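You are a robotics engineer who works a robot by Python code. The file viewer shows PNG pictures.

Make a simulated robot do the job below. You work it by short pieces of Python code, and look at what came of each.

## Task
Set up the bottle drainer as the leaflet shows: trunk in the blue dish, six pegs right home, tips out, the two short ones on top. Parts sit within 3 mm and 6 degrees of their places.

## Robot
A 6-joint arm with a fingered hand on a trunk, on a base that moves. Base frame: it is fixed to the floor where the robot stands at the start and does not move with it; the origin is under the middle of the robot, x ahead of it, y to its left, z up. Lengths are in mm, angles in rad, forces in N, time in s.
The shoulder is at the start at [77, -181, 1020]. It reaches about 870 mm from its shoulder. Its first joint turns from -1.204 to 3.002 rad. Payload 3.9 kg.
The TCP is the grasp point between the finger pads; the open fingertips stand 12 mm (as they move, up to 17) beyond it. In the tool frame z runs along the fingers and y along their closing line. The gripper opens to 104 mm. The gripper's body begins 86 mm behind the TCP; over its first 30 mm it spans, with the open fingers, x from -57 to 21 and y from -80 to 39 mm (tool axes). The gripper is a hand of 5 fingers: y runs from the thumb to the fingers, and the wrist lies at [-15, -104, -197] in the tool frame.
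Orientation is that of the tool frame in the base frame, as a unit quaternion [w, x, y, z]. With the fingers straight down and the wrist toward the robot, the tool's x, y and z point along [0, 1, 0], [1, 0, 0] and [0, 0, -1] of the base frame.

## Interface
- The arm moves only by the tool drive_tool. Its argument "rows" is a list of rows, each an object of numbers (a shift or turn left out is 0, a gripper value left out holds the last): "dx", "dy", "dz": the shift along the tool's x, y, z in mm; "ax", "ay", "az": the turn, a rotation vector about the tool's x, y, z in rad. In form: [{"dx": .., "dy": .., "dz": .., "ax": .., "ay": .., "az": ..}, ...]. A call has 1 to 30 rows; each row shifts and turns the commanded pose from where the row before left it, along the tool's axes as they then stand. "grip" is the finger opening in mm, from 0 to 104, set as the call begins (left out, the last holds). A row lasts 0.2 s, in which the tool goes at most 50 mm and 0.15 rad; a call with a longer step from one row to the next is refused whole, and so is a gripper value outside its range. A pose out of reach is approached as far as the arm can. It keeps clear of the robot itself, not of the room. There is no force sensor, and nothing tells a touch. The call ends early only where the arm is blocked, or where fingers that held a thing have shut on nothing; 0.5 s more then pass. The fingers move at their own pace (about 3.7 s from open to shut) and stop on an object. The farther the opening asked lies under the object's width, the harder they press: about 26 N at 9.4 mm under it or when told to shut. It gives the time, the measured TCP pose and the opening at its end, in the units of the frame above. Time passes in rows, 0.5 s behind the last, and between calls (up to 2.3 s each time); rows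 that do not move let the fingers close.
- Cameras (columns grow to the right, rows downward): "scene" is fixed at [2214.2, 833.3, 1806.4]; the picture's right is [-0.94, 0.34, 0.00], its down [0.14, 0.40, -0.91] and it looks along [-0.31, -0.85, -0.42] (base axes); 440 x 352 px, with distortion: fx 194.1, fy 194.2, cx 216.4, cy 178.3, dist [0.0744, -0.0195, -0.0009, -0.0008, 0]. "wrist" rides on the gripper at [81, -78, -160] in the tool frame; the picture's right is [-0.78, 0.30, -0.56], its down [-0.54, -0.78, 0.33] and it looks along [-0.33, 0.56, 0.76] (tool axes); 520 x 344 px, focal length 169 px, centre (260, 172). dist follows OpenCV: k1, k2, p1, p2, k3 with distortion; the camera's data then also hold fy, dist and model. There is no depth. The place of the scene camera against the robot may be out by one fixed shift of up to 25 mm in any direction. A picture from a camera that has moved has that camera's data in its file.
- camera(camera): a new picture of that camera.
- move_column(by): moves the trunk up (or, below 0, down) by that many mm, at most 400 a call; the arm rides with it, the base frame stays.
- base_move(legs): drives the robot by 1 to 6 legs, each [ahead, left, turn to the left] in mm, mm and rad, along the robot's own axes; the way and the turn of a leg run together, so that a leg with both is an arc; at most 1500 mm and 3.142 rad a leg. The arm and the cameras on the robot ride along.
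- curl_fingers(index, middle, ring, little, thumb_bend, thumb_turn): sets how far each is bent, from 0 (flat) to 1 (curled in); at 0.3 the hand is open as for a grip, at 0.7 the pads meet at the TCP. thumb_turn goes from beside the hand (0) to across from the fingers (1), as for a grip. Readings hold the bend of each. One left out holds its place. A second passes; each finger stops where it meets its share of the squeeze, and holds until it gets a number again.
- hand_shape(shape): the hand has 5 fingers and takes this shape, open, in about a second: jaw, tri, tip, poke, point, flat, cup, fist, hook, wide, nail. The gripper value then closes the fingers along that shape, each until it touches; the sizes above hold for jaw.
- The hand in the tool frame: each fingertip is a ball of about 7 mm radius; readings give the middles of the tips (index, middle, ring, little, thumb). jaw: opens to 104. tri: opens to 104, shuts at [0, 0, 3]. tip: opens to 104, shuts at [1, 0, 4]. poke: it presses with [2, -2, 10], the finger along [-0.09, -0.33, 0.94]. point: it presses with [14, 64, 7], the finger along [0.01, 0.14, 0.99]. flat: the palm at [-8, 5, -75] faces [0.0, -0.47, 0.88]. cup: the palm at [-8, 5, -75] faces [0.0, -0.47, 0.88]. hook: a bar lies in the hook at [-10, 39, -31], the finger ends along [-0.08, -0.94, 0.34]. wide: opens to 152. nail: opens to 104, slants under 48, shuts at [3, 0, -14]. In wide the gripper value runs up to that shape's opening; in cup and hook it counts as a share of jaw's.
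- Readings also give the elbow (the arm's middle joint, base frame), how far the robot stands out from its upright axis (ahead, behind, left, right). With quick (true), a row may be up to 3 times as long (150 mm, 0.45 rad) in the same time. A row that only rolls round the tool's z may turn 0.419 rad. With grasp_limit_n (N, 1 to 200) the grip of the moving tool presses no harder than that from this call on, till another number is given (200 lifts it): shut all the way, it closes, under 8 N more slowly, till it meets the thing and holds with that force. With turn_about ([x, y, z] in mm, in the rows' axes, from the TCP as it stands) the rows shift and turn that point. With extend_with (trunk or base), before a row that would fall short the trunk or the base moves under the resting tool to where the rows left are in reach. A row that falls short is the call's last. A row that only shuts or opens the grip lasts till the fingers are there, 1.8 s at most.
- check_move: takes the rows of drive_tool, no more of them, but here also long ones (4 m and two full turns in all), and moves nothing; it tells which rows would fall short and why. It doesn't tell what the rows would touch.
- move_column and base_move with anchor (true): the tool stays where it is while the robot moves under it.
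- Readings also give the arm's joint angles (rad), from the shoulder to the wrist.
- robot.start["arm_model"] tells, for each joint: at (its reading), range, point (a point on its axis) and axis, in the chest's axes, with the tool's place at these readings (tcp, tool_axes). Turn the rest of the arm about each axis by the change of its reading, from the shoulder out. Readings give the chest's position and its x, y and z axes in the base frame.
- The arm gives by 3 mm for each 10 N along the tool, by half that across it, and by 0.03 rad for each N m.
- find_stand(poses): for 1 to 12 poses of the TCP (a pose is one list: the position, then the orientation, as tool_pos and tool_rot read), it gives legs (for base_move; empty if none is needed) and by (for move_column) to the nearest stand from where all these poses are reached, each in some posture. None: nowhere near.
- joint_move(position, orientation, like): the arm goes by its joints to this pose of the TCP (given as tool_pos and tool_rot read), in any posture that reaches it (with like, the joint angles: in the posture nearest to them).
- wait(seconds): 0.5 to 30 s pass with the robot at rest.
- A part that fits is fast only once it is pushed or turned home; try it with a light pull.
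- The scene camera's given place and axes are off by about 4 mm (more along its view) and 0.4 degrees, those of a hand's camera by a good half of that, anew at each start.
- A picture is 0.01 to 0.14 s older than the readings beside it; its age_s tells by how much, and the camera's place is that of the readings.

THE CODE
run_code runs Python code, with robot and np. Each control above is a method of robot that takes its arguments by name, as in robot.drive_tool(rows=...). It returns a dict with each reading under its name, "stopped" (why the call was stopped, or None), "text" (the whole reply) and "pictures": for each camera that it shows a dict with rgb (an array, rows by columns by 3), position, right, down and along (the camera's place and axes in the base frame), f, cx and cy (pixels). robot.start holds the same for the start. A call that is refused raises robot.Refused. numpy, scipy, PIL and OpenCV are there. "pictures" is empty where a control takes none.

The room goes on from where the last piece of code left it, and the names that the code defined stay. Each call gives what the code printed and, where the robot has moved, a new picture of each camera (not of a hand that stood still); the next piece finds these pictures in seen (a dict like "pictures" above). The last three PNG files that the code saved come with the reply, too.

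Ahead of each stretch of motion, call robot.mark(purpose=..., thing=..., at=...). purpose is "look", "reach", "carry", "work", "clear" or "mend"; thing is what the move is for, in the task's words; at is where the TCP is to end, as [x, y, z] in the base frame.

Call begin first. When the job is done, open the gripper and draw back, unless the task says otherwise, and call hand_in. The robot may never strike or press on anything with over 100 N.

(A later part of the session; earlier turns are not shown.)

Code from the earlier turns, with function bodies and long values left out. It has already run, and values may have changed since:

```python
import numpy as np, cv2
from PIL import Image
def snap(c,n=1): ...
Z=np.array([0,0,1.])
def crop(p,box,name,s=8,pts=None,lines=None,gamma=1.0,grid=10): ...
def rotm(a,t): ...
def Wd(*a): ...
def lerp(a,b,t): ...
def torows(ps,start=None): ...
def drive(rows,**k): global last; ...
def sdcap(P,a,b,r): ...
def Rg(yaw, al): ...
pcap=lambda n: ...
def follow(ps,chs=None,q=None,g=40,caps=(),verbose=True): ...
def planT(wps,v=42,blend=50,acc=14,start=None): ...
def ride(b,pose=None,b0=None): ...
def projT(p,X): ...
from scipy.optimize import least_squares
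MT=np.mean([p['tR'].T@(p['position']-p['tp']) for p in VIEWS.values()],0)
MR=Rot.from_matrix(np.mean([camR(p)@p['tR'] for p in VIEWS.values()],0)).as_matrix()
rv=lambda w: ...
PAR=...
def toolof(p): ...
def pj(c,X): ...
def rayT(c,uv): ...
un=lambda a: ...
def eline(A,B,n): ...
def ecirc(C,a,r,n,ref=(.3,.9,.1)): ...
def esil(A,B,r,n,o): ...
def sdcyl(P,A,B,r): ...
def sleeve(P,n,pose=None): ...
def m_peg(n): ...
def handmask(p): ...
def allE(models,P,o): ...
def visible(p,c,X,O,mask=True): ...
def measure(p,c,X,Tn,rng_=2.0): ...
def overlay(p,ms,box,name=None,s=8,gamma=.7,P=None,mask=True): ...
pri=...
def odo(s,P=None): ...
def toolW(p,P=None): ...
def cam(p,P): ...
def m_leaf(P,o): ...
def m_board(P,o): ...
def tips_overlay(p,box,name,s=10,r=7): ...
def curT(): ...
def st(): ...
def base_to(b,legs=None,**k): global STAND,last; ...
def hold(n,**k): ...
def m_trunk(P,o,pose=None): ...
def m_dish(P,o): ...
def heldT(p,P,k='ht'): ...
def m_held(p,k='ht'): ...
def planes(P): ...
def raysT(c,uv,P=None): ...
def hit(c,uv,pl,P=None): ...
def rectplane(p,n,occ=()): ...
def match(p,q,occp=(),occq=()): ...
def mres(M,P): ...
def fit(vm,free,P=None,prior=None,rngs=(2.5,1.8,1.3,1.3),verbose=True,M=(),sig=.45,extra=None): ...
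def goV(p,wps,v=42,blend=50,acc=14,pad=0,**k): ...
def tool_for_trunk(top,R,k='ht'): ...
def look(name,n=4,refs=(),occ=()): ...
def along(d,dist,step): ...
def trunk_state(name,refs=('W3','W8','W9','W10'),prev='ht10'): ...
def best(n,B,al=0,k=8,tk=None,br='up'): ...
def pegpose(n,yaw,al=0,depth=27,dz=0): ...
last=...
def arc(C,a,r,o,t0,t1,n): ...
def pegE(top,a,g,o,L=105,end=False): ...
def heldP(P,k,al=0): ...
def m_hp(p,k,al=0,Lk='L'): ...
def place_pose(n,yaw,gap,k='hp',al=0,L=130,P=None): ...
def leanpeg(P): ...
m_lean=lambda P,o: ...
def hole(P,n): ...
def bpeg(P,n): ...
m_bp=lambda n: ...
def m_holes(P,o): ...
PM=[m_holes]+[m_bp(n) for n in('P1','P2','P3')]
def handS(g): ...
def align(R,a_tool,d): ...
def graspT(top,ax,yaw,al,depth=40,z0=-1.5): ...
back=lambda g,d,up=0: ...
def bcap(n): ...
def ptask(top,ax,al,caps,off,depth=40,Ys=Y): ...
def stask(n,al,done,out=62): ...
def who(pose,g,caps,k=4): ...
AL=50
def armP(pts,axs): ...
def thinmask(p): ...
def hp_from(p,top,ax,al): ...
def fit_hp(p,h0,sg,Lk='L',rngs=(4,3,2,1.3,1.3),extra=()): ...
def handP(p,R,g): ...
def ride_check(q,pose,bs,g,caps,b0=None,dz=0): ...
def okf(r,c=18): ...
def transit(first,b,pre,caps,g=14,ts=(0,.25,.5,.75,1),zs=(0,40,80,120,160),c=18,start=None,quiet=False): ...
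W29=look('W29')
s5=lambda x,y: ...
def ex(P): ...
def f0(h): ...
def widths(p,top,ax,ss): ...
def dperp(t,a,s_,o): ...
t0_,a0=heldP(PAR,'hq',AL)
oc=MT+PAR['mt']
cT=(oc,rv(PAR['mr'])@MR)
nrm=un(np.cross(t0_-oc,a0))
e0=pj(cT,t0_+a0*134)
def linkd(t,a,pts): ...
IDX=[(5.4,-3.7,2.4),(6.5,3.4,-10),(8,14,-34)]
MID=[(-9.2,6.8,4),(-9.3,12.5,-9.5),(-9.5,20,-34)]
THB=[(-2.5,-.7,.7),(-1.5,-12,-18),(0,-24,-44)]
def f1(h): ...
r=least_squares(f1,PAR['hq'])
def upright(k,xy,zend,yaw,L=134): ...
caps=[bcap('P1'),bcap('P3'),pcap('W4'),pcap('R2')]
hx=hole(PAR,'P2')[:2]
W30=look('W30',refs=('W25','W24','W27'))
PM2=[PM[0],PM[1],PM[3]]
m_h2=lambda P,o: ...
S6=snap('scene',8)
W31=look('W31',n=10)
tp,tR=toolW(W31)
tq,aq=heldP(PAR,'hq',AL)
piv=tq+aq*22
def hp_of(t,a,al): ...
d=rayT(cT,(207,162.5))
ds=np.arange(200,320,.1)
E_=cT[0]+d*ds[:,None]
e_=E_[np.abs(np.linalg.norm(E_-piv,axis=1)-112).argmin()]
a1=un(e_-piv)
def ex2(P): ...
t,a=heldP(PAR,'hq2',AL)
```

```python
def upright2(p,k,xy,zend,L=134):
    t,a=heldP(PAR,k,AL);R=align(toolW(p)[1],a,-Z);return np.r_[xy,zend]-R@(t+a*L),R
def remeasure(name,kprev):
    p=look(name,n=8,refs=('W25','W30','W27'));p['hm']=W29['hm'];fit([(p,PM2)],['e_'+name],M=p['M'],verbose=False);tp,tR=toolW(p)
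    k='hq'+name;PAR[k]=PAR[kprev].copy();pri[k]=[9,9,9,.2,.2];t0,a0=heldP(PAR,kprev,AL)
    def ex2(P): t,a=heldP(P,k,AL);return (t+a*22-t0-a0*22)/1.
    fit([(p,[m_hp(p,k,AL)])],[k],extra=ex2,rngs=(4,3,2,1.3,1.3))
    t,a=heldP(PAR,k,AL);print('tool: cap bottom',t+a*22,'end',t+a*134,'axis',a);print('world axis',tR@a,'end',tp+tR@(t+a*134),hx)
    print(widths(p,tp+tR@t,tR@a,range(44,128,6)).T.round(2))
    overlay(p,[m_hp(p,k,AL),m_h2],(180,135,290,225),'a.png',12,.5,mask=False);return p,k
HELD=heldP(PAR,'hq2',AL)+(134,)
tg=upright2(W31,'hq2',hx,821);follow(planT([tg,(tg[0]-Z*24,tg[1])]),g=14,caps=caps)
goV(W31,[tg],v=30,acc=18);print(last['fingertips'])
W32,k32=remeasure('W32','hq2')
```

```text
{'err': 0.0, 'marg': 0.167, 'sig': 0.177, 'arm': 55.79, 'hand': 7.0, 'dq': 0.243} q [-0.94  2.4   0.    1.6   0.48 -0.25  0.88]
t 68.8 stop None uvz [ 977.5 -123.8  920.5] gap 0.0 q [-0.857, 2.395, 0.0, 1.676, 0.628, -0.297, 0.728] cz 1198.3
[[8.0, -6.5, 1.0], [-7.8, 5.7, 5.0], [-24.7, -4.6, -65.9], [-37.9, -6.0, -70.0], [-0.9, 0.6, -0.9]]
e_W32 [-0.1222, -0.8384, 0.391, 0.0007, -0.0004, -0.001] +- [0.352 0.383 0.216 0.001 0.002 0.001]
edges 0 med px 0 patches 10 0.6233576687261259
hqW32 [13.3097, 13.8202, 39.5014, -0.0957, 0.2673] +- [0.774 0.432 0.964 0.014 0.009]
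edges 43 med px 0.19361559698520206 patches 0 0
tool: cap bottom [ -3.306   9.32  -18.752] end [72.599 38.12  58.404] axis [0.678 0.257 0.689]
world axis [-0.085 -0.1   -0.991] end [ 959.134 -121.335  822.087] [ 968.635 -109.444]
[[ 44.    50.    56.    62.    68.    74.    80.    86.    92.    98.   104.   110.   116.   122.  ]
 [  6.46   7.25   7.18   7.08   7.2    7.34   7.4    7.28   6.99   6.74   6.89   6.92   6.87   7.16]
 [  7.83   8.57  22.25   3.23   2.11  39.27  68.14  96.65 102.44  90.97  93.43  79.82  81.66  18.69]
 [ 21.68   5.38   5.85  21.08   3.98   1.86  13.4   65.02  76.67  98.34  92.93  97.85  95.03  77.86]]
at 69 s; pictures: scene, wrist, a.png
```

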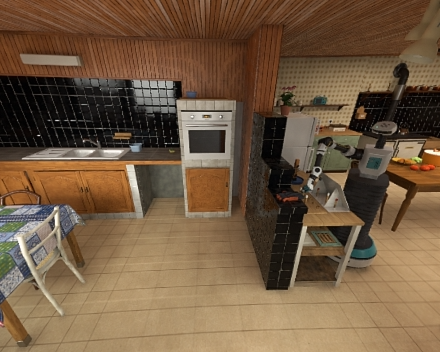

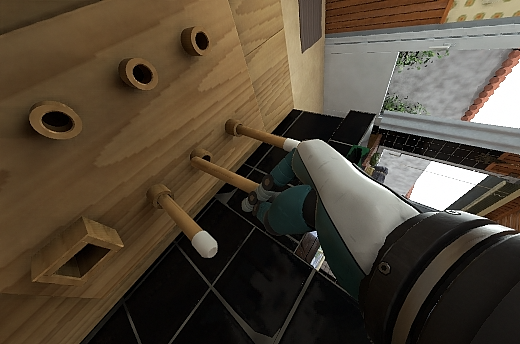

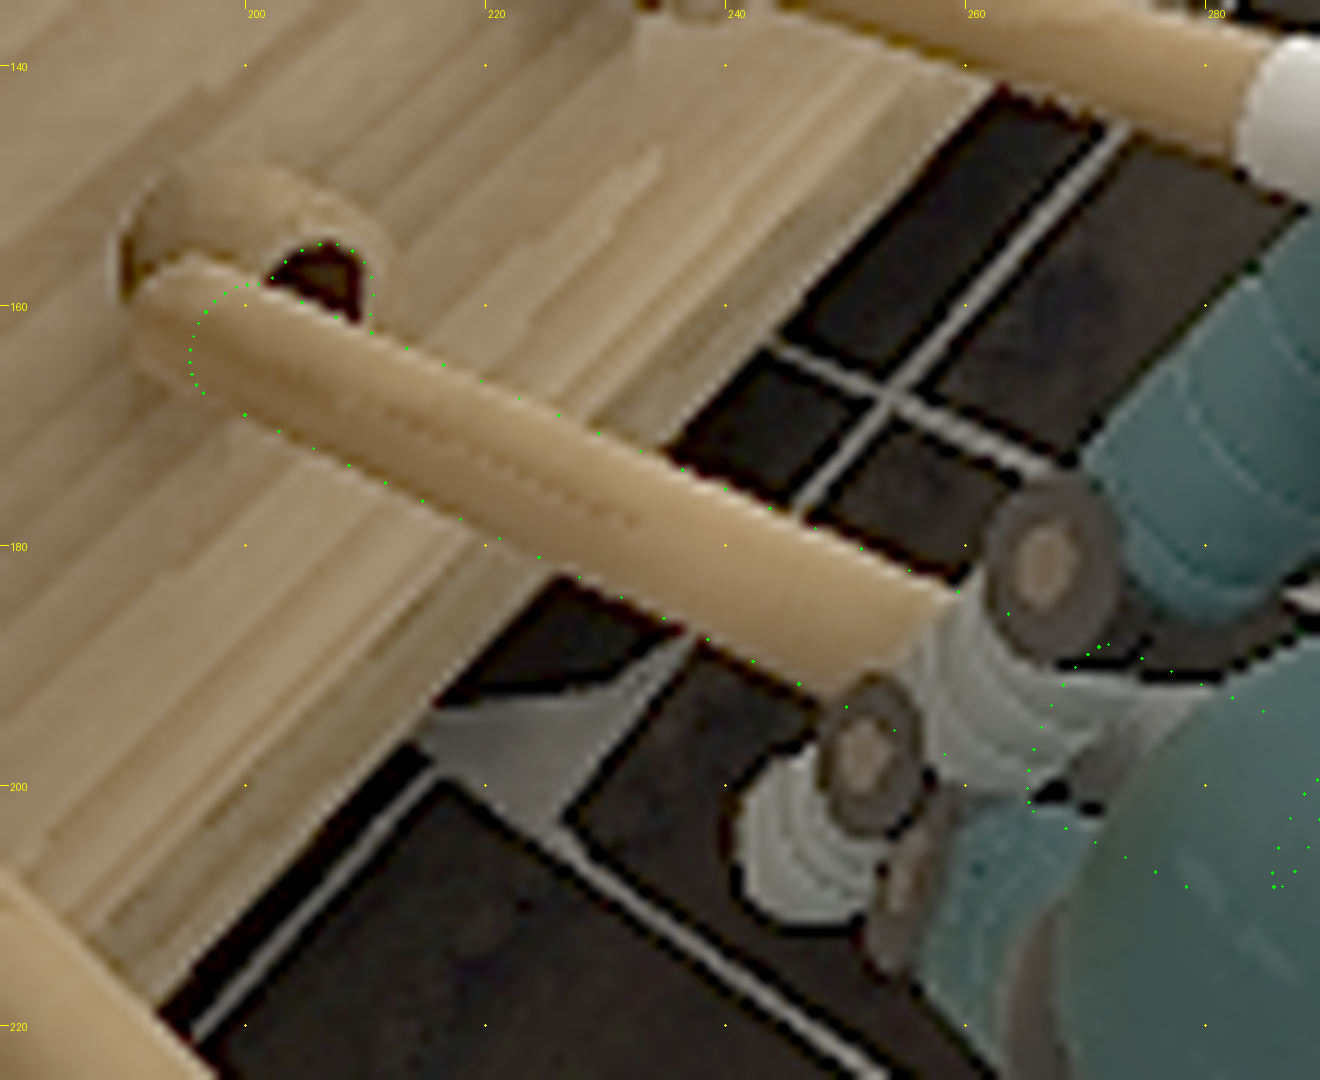

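```python
ims=[crop(W32,(175,135,290,220),None,6,gamma=.55,grid=20)];WS=[]
for i in range(3):
    last=robot.wait(seconds=.5);p=look('w%d'%i,n=4);WS.append(p);ims.append(crop(p,(175,135,290,220),None,6,gamma=.55,grid=20));print(last['time'],last['fingertips'],last['bend'])
Image.fromarray(np.vstack([np.hstack(ims[:2]),np.hstack(ims[2:])])).save('a.png')
```

```text
69.3 [[8.0, -6.5, 1.0], [-7.8, 5.7, 5.0], [-24.7, -4.6, -65.9], [-37.9, -6.0, -70.0], [-0.9, 0.6, -0.9]] [0.72, 0.7, 1.0, 1.0, 0.73, 1.0]
69.8 [[8.0, -6.5, 1.0], [-7.8, 5.7, 5.0], [-24.7, -4.6, -65.9], [-37.9, -6.0, -70.0], [-0.9, 0.6, -0.9]] [0.72, 0.7, 1.0, 1.0, 0.73, 1.0]
70.3 [[5.8, -6.9, 0.4], [-7.8, 6.2, 6.0], [-24.7, -4.6, -65.9], [-37.9, -6.0, -70.0], [-2.8, 1.3, -1.0]] [0.73, 0.69, 1.0, 1.0, 0.73, 1.0]
at 70 s; pictures: scene, wrist, a.png
```

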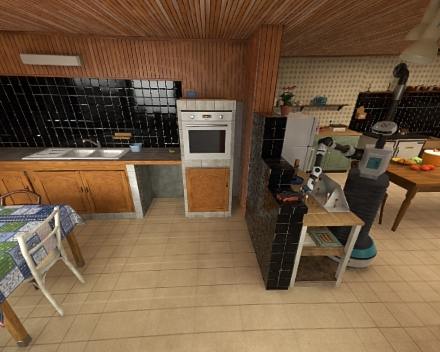

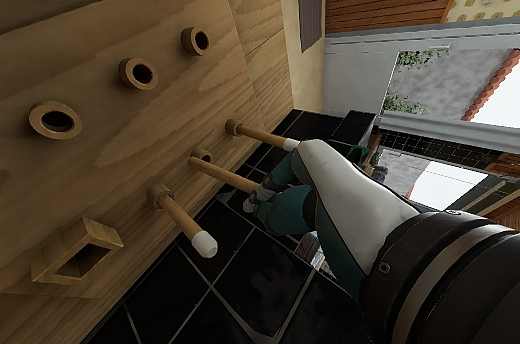

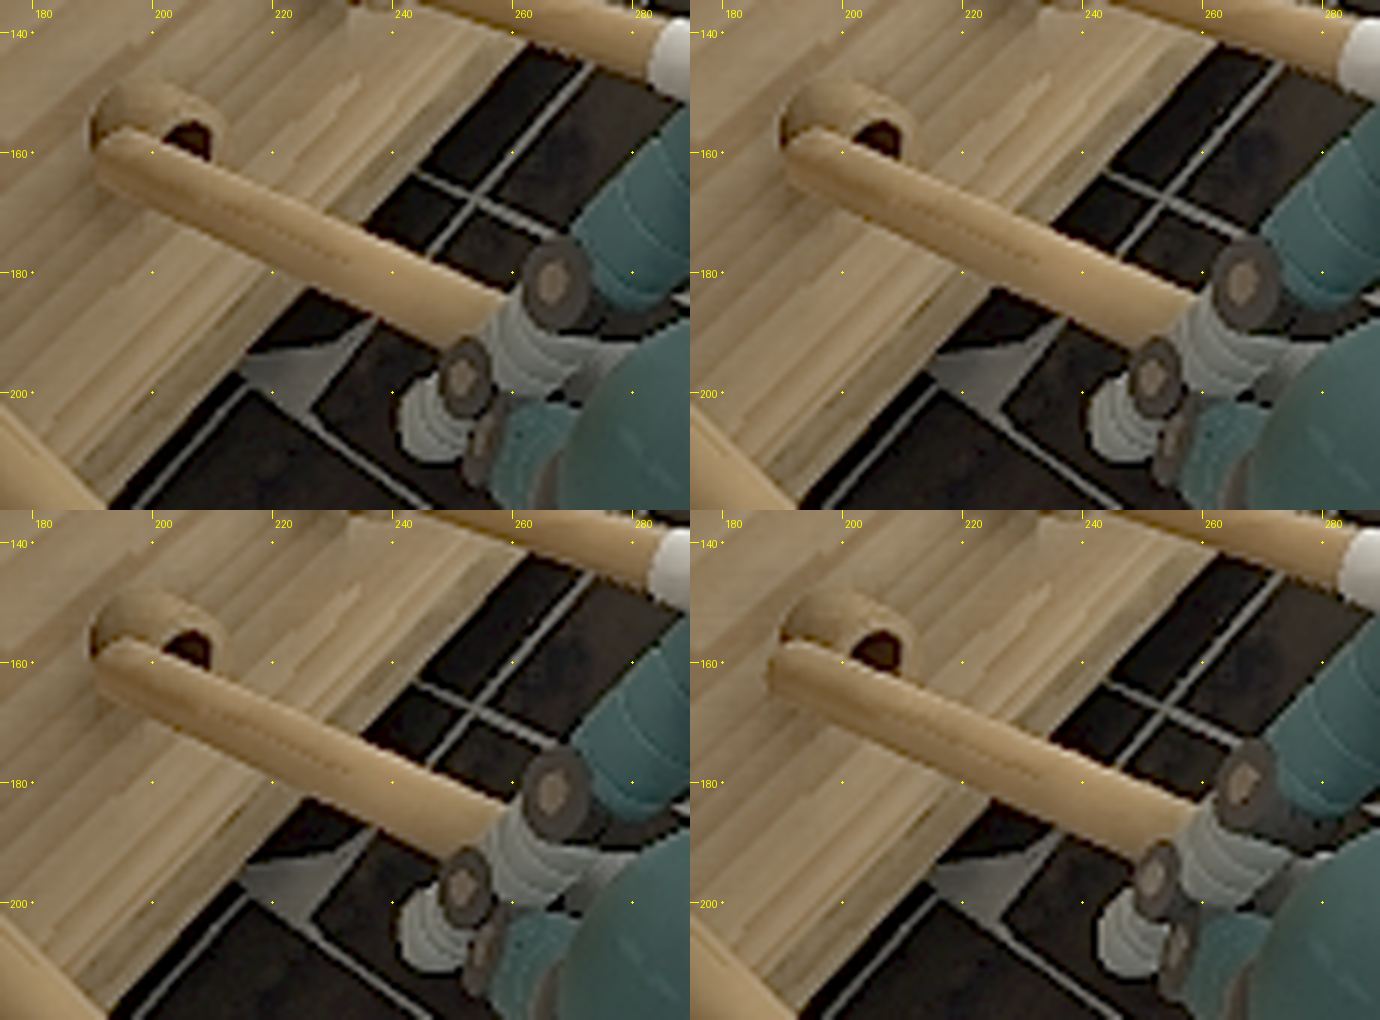

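```python
def remeasure(name,kprev,endpx=None):
    p=look(name,n=8,refs=('W25','W30','W27','W32'));p['hm']=W29['hm'];fit([(p,PM2)],['e_'+name],M=p['M'],verbose=False);tp,tR=toolW(p)
    k='hq'+name;PAR[k]=PAR[kprev].copy();pri[k]=[9,9,9,.2,.2];t0,a0=heldP(PAR,kprev,AL)
    if endpx is not None:
        E_=cT[0]+rayT(cT,endpx)*ds[:,None];pv=t0+a0*22;e_=E_[np.abs(np.linalg.norm(E_-pv,axis=1)-112).argmin()];a1=un(e_-pv);PAR[k]=hp_of(pv-a1*22,a1,AL)
    def ex2(P): t,a=heldP(P,k,AL);return (t+a*22-t0-a0*22)/1.
    fit([(p,[m_hp(p,k,AL)])],[k],extra=ex2,rngs=(3,2,1.3,1.3))
    t,a=heldP(PAR,k,AL);print('tool: cap bottom',t+a*22,'end',t+a*134,'axis',a);print('world axis',tR@a,'end',tp+tR@(t+a*134),hx)
    print(widths(p,tp+tR@t,tR@a,range(44,128,6)).T.round(2))
    overlay(p,[m_hp(p,k,AL),m_h2],(170,135,280,225),'a.png',12,.6,mask=False);return p,k
W33,k33=remeasure('W33',k32,(190.8,161.6))
```

```text
e_W33 [-0.1541, -1.1117, 0.3595, 0.0016, -0.0005, -0.0004] +- [0.3   0.243 0.139 0.001 0.002 0.001]
edges 0 med px 0 patches 19 0.48660435662185925
hqW33 [15.4371, 12.7729, 39.0917, 0.0213, 0.1852] +- [0.753 0.414 0.948 0.013 0.007]
edges 44 med px 0.0314995379356522 patches 0 0
tool: cap bottom [ -3.179   9.66  -18.851] end [82.675 30.057 50.121] axis [0.767 0.182 0.616]
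world axis [-0.201 -0.167 -0.965] end [ 945.955 -128.531  824.904] [ 968.635 -109.444]
[[ 44.    50.    56.    62.    68.    74.    80.    86.    92.    98.   104.   110.   116.   122.  ]
 [  7.12   7.02   7.03   7.03   7.13   6.99   6.95   6.01   6.35   6.28   6.54   6.1    6.24   5.96]
 [  6.44   8.83  20.13   2.81  10.6   72.81  93.76 105.43  93.83  91.68  83.15  30.66  11.91  71.34]
 [ 18.28   5.72   7.33  24.22   2.36   0.81  63.23  74.04  99.79  96.25 102.61  88.86  81.42  60.01]]
at 70 s; pictures: a.png
```

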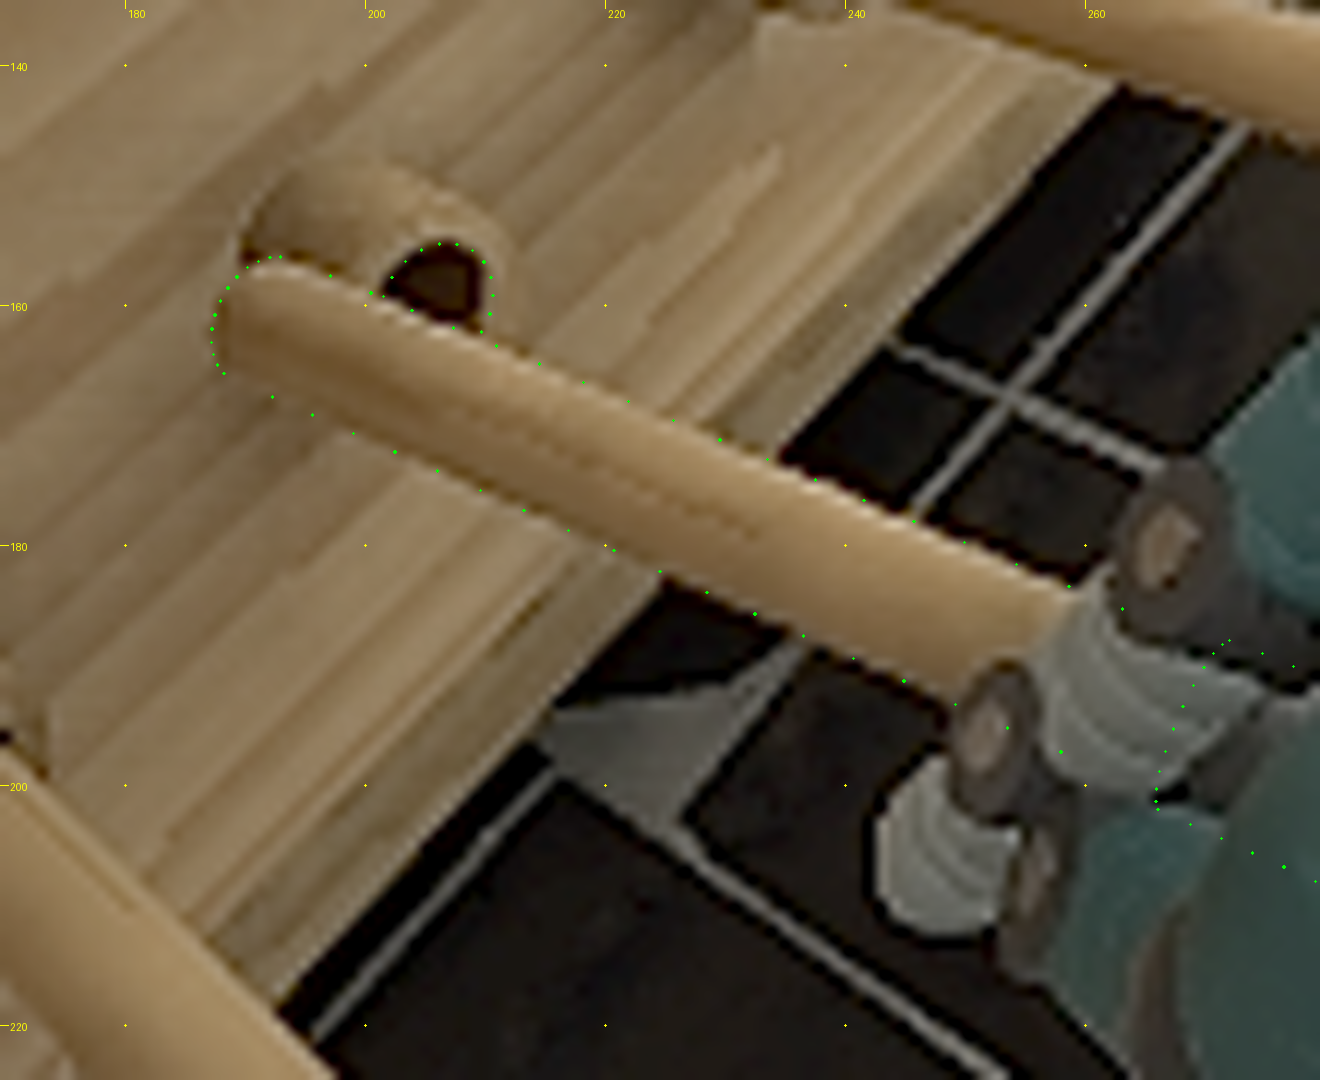

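```python
def scale_hp(k,f): t,a=heldP(PAR,k,AL);e=oc+(t+a*134-oc)*f;PAR[k]=hp_of(e-a*134,a,AL)
scale_hp(k33,1.008)
HELD=heldP(PAR,k33,AL)+(134,)
tg=upright2(W33,k33,hx,821);follow(planT([tg,(tg[0]-Z*24,tg[1])]),g=14,caps=caps)
goV(W33,[tg],v=36,acc=20);print(last['fingertips'])
W34,k34=remeasure('W34',k33)
```

```text
{'err': 0.0, 'marg': 0.184, 'sig': 0.198, 'arm': 40.499, 'hand': 7.0, 'dq': 0.28} q [-0.97  2.31  0.    1.62 -0.17 -0.49  1.44]
t 72.3 stop None uvz [ 979.9 -122.3  923.2] gap 0.0 q [-0.881, 2.29, 0.0, 1.688, -0.045, -0.49, 1.286] cz 1198.3
[[5.8, -6.9, 0.4], [-7.8, 6.2, 6.0], [-24.7, -4.6, -65.9], [-37.9, -6.0, -70.0], [-2.8, 1.3, -1.0]]
e_W34 [0.2433, -0.0363, 0.6975, 0.002, -0.0001, -0.0011] +- [0.338 0.334 0.147 0.001 0.002 0.001]
edges 0 med px 0 patches 18 0.6341390867306719
hqW34 [14.0973, 13.8324, 38.0219, 0.0137, 0.215] +- [0.762 0.419 0.947 0.013 0.007]
edges 44 med px 0.07950339458161838 patches 0 0
tool: cap bottom [ -3.074  10.465 -17.203] end [81.762 34.003 52.027] axis [0.757 0.21  0.618]
world axis [ 0.006  0.026 -1.   ] end [ 970.864 -106.26   822.764] [ 968.635 -109.444]
[[ 44.    50.    56.    62.    68.    74.    80.    86.    92.    98.   104.   110.   116.   122.  ]
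 [  7.02   7.09   7.08   7.12   7.12   7.28   7.05   7.12   7.15   7.2    7.09   7.06   6.48   6.69]
 [ 12.65  11.7    9.66   7.03   9.78   6.37   5.39  16.79   3.54   0.65  72.03 101.08 111.13  96.23]
 [ 12.15   6.53   5.94   6.46   8.36   8.76   4.11  22.04   3.15   2.28   9.06  76.65  95.45  99.14]]
at 72 s; pictures: scene, wrist, a.png
```

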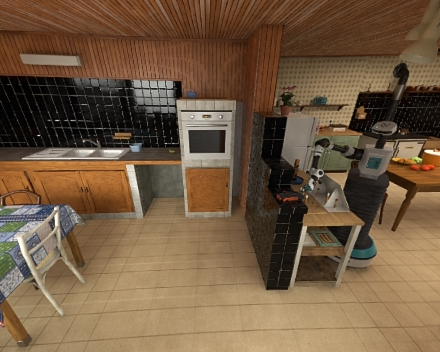

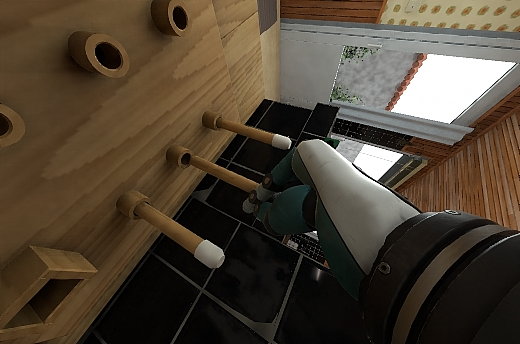

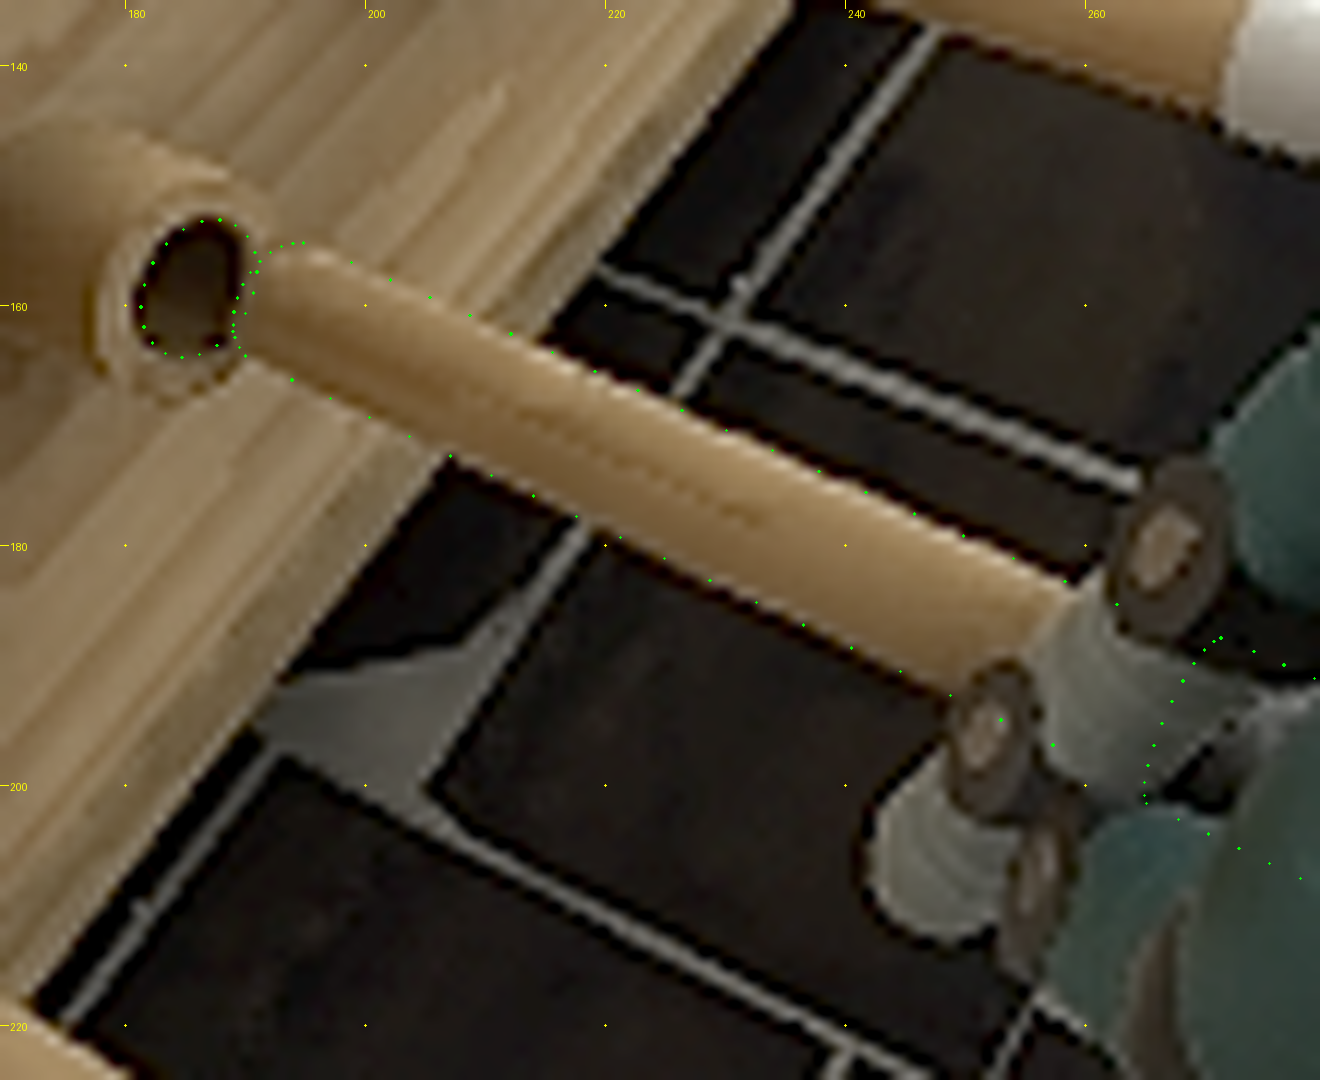

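```python
s=toolW(W34);t,a=heldP(PAR,k34,AL);e=s[0]+s[1]@(t+a*134);d=np.r_[hx-e[:2],0]
drive(torows([(s[0]+d-Z*2,s[1]),(s[0]+d-Z*8,s[1]),(s[0]+d-Z*14,s[1])],s));print(last['fingertips'])
W35=look('W35',n=6,refs=('W25','W30','W34'));W35['hm']=W29['hm'];fit([(W35,PM2)],['e_W35'],M=W35['M'],verbose=False)
overlay(W35,[m_hp(W35,k34,AL),m_h2],(165,135,280,225),'a.png',12,.6,mask=False)
```

```text
t 73.4 stop None uvz [ 976.4 -124.6  907.4] gap 0.0 q [-0.92, 2.292, 0.0, 1.677, -0.096, -0.51, 1.342] cz 1198.3
[[5.8, -6.9, 0.4], [-7.8, 6.2, 6.0], [-24.7, -4.6, -65.9], [-37.9, -6.0, -70.0], [-2.4, 0.4, -1.1]]
e_W35 [0.4505, -1.7012, 1.6349, 0.0017, 0.0001, -0.0018] +- [0.333 0.346 0.372 0.001 0.002 0.002]
edges 0 med px 0 patches 15 0.5483022703321008
at 73 s; pictures: scene, wrist, a.png
```

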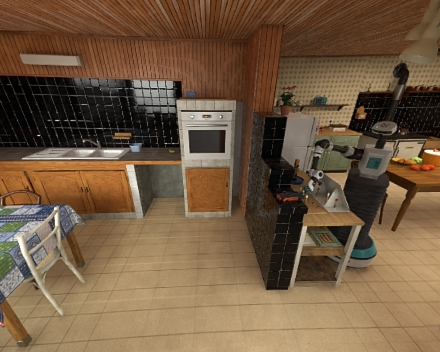

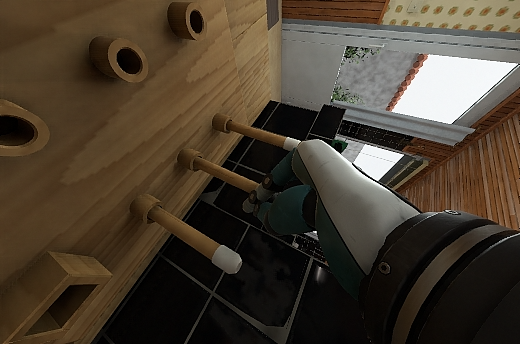

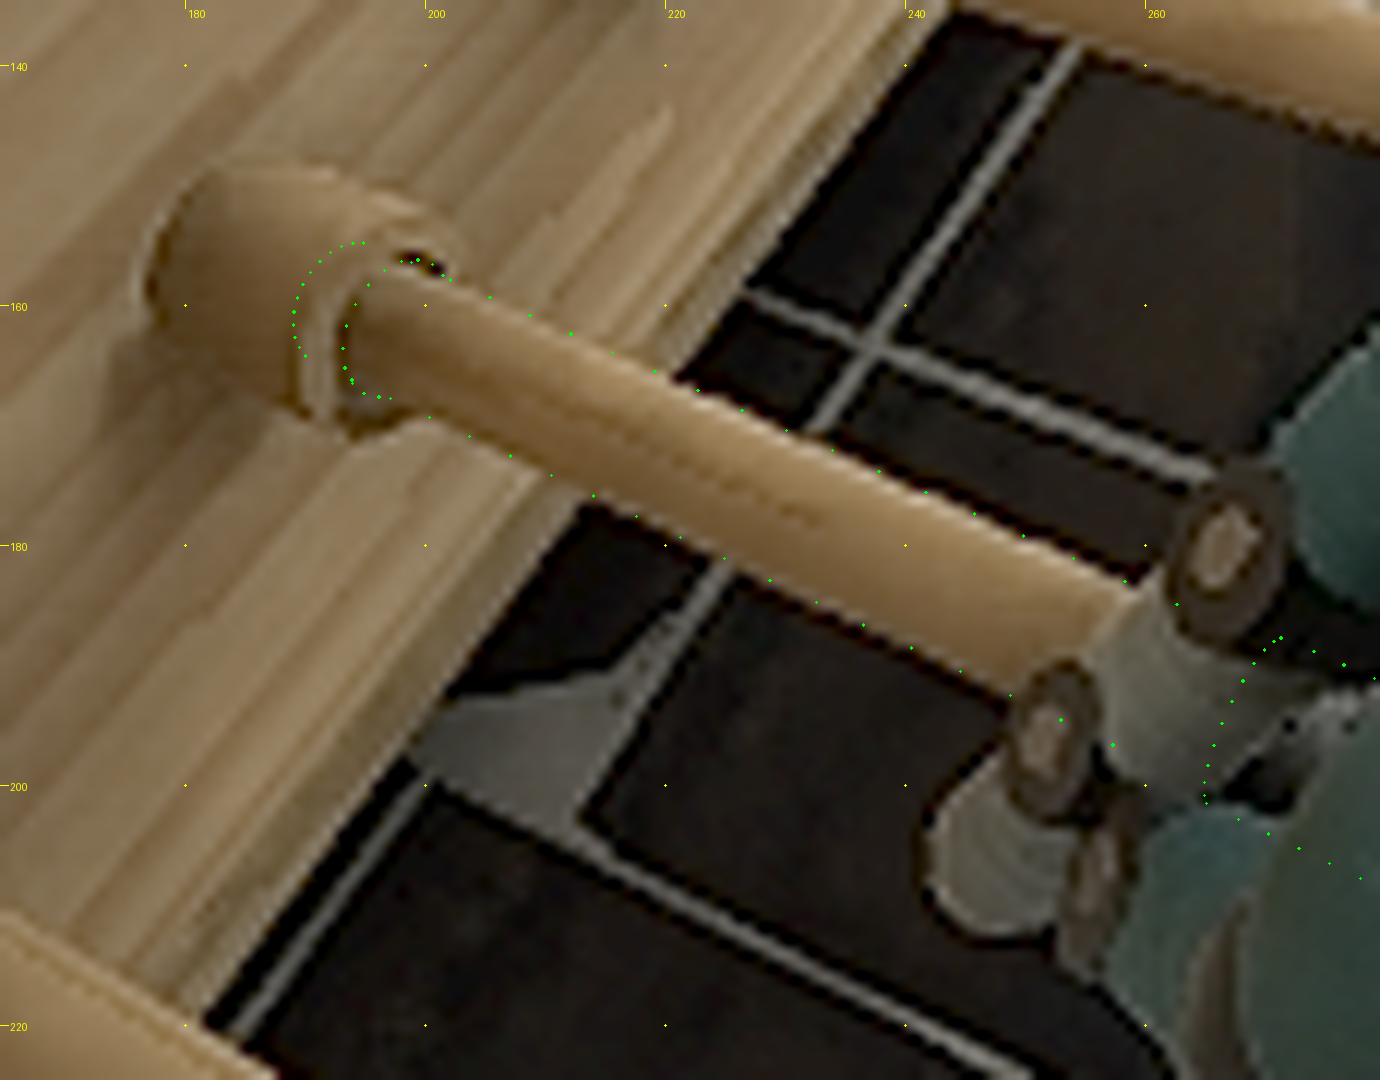

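```python
s=toolW(W35);dn=s[1].T@-Z
drive(along(dn,12.5,6.5))
last=robot.curl_fingers(middle=.5,thumb_bend=.55);print(last['fingertips'],last['bend'])
W36=look('W36',n=6,refs=('W25','W30','W34'));W36['hm']=W29['hm']
fit([(W36,PM2)],['bm']);overlay(W36,PM,(120,105,320,290),'a.png',7,.6,mask=False);print(toolW(W36))
```

```text
t 74.2 stop None uvz [ 978.3 -125.5  895.6] gap 0.0 q [-0.96, 2.307, 0.0, 1.649, -0.14, -0.511, 1.407] cz 1198.3
[[4.0, -13.3, -3.4], [-10.8, 27.7, 4.6], [-24.7, -4.6, -65.9], [-37.9, -6.0, -70.0], [-3.4, -25.7, 2.8]] [0.75, 0.54, 1.0, 1.0, 0.58, 1.0]
e_W36 [-0.7624, -1.4649, 1.5022, 0.0009, 0.0006, -0.0013] +- [0.334 0.351 0.366 0.001 0.002 0.002]
edges 0 med px 0 patches 10 0.7121847913311636
bm [-2.2311, -6.9598, -0.0143] +- [0.071 0.051 0.001]
edges 165 med px 0.29803474518669437 patches 0 0
(array([ 977.082, -126.756,  896.816]), array([[-0.639,  0.084,  0.765],
       [-0.09 ,  0.979, -0.183],
       [-0.764, -0.185, -0.618]]))
at 75 s; pictures: scene, wrist, a.png
```

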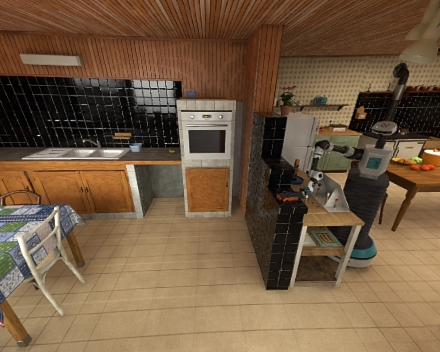

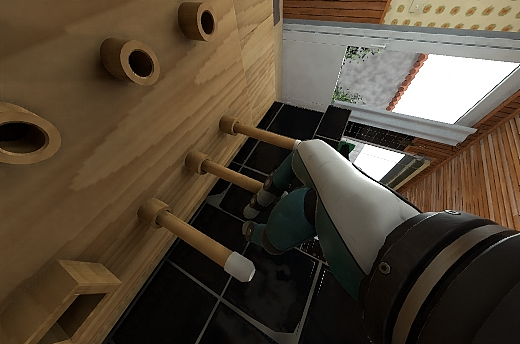

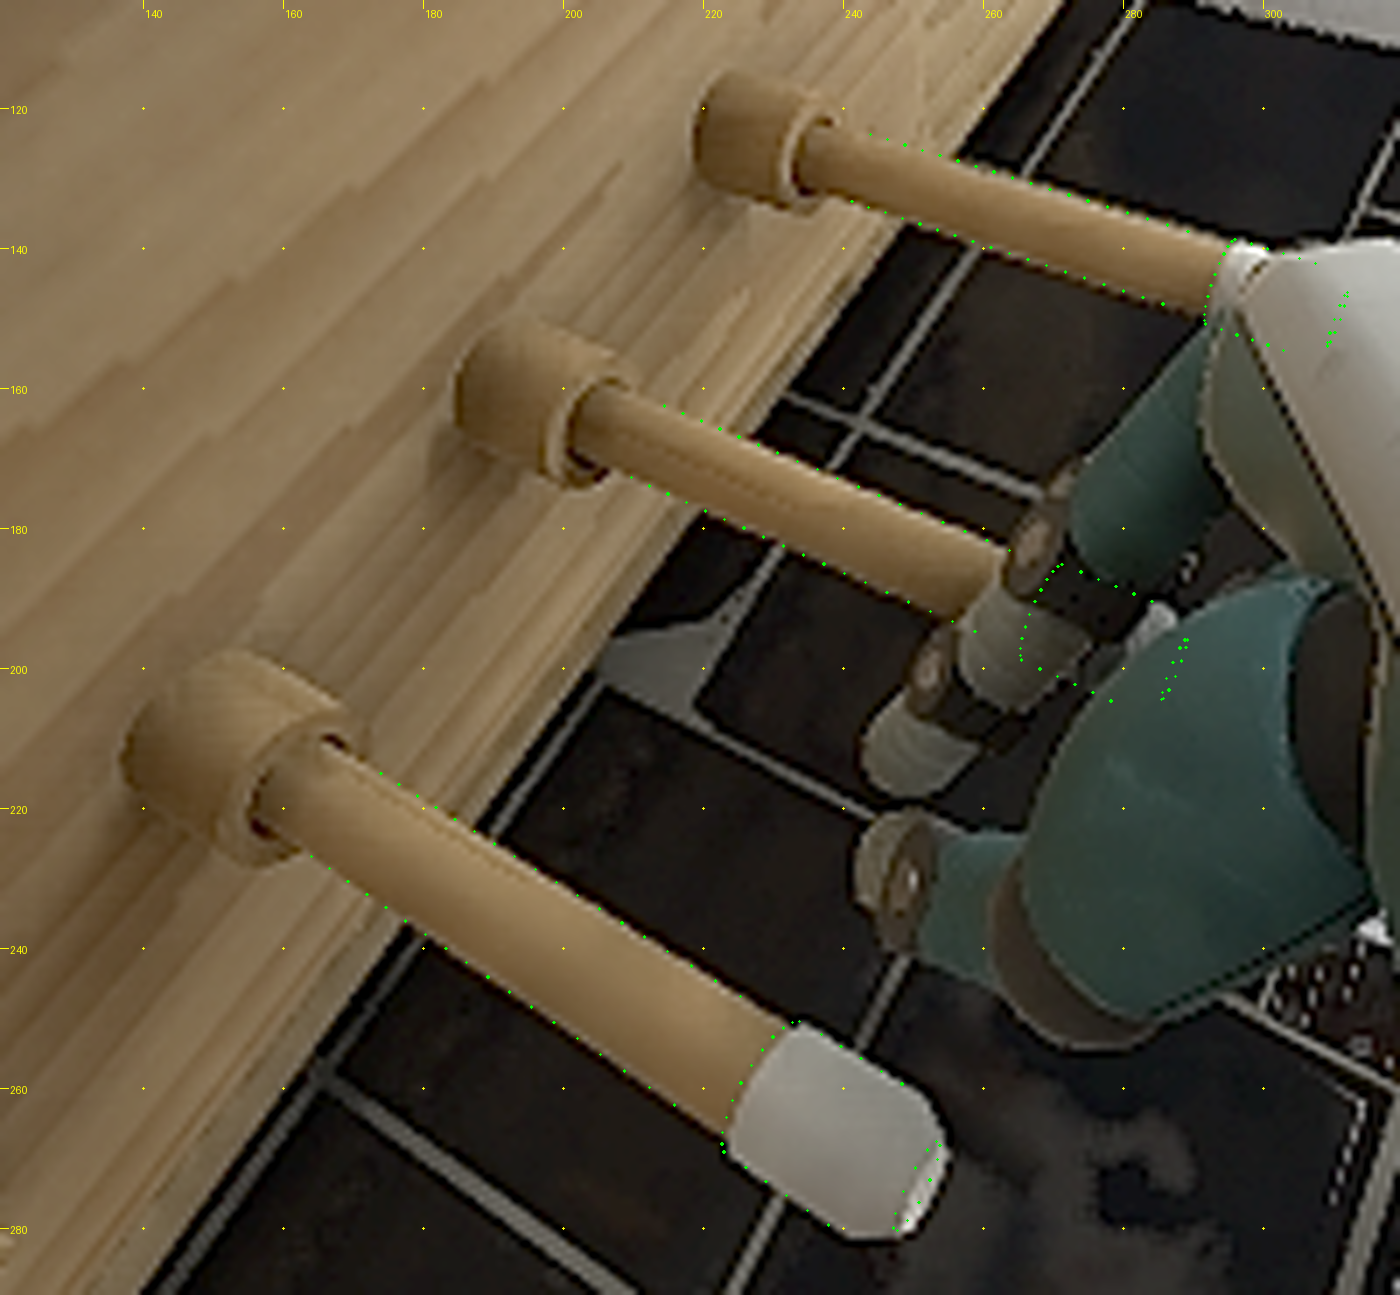

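```python
HELD=None;AL=30
PAR['bm']=np.array([-1.7,-6.8,-.014])
s=toolW(W36)
for y in(60,70,80):
    g=graspT(*bpeg(PAR,'P2'),y,AL,32,3.5);print(y,end=' ');follow(planT([(s[0]+[0,-2,58],s[1]),back(g,0,62),g],blend=10),g=30,caps=caps)
g=graspT(*bpeg(PAR,'P2'),66,AL,32,3.5)
```

```text
60 {'err': 0.0, 'marg': 0.158, 'sig': 0.232, 'arm': 42.884, 'hand': 14.803, 'dq': 0.156} q [-0.94  2.41  0.    1.63  0.29 -0.43  1.72]
70 {'err': 0.0, 'marg': 0.209, 'sig': 0.146, 'arm': 42.872, 'hand': 14.8, 'dq': 0.231} q [-0.93  2.33  0.    1.57 -0.03 -0.29  1.82]
80 {'err': 0.202, 'marg': 0.0, 'sig': 0.0, 'arm': 43.072, 'hand': 14.854, 'dq': 0.71} q [-0.92  2.42  0.    1.35 -1.45 -0.08  3.  ]
at 75 s; pictures: none, as the robot has not moved
```

```python
goV(W36,[(s[0]+[0,-2,56],s[1]),back(g,0,72)],blend=10,acc=10)
last=robot.hand_shape(shape='tip');print(last['fingertips'],last['bend'])
W37=look('W37',n=6,refs=('W24','W23','W34','W21'))
fit([(W37,PM2)],['bm']);fit([(W37,PM),(W36,PM)],['lP2','lP1','lP3'])
overlay(W37,PM,(0,0,520,344),'a.png',3)
```

```text
t 77.8 stop None uvz [ 966.6 -108.6  969.1] gap 2.1 q [-0.716, 2.334, 0.0, 1.756, 0.499, -0.401, 1.328] cz 1198.3
[[0.9, 54.6, 4.3], [-8.8, -4.0, -43.1], [-24.6, -6.6, -57.1], [-37.4, -6.7, -66.2], [1.0, -55.4, 1.8]] [0.33, 0.91, 0.96, 0.99, 0.35, 0.98]
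e_W37 [0.1894, -0.1792, 0.8379, 0.001, -0.0005, -0.0002] +- [0.357 0.424 0.246 0.001 0.002 0.001]
edges 0 med px 0 patches 12 0.9455863330489609
bm [-1.6916, -6.5385, -0.0166] +- [0.065 0.058 0.001]
edges 200 med px 0.17237287288321346 patches 0 0
lP2 [-0.0003, -0.0001] +- [0.002 0.001]
lP1 [0.0004, -0.004] +- [0.002 0.001]
lP3 [-0.0786, -0.0129] +- [0.002 0.001]
edges 465 med px 0.18817432386143063 patches 0 0
at 79 s; pictures: scene, wrist, a.png
```

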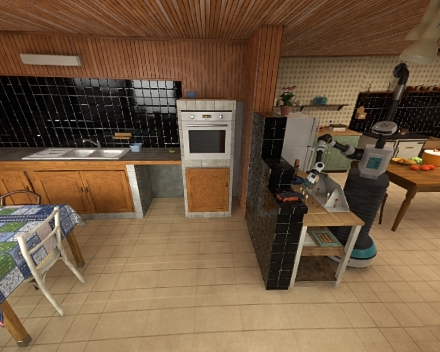

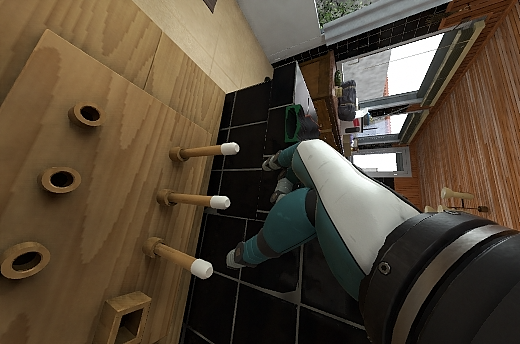

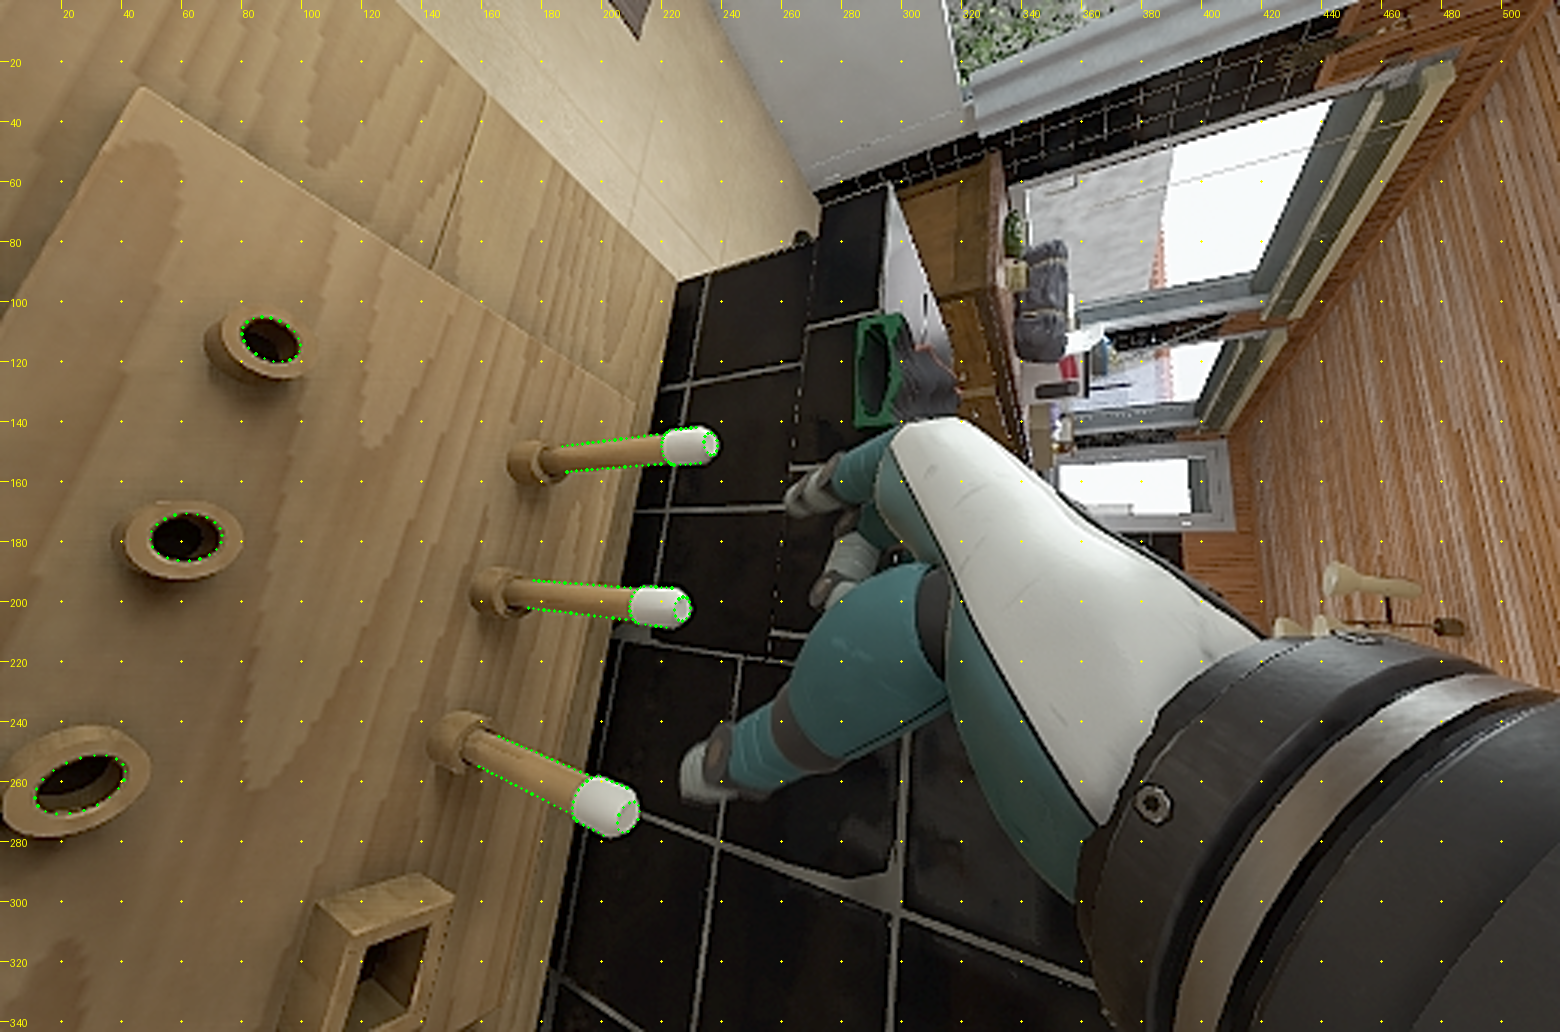

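```python
def graspT(top,ax,yaw,al,depth=14,pt=(1,0,3.2)):
    at=np.array([np.sin(np.radians(al)),0,np.cos(np.radians(al))]);R=align(Rg(yaw,al),at,-ax);return top-ax*depth-R@np.array(pt),R
g=graspT(*bpeg(PAR,'P2'),66,AL)
robot.mark(purpose='reach',thing='first long peg',at=Wd(g[0]).tolist())
s=toolW(W37);ts=[.03,.06,.1,.14,.19,.25,.32,.4,.5,.62,.75,.87,.96,1]
drive(torows([lerp(s,g,t) for t in ts],s),grip=34,grasp_limit_n=8);print(last['fingertips'])
W38=look('W38',n=6,refs=('W24','W25','W37'));fit([(W38,PM)],['e_W38'],M=W38['M'])
tp,tR=toolW(W38);t,a=bpeg(PAR,'P2');print('peg grasp pt in tool',tR.T@(t-a*14-tp),tR.T@-a)
overlay(W38,PM,(170,140,310,260),'a.png',9,.6)
```

```text
t 82.2 stop None uvz [ 967.  -109.5  917.4] gap 32.2 q [-0.866, 2.347, 0.0, 1.663, 0.232, -0.379, 1.625] cz 1198.3
[[0.9, 24.2, 4.3], [-8.6, -3.7, -46.5], [-24.7, -6.1, -55.1], [-37.3, -8.0, -61.6], [0.2, -25.2, 3.0]]
e_W38 [0.3306, -0.3408, 2.0706, 0.0016, -0.0014, -0.0004] +- [0.491 0.557 0.603 0.002 0.002 0.002]
edges 0 med px 0 patches 8 1.0771692317743962
e_W38 [0.7217, 0.0838, 1.2584, 0.0026, -0.0011, -0.0011] +- [0.115 0.056 0.1   0.001 0.001 0.001]
edges 270 med px 0.17680326891553103 patches 8 1.1468352654206788
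peg grasp pt in tool [1.496 0.426 4.144] [ 0.498 -0.003  0.867]
at 82 s; pictures: scene, wrist, a.png
```

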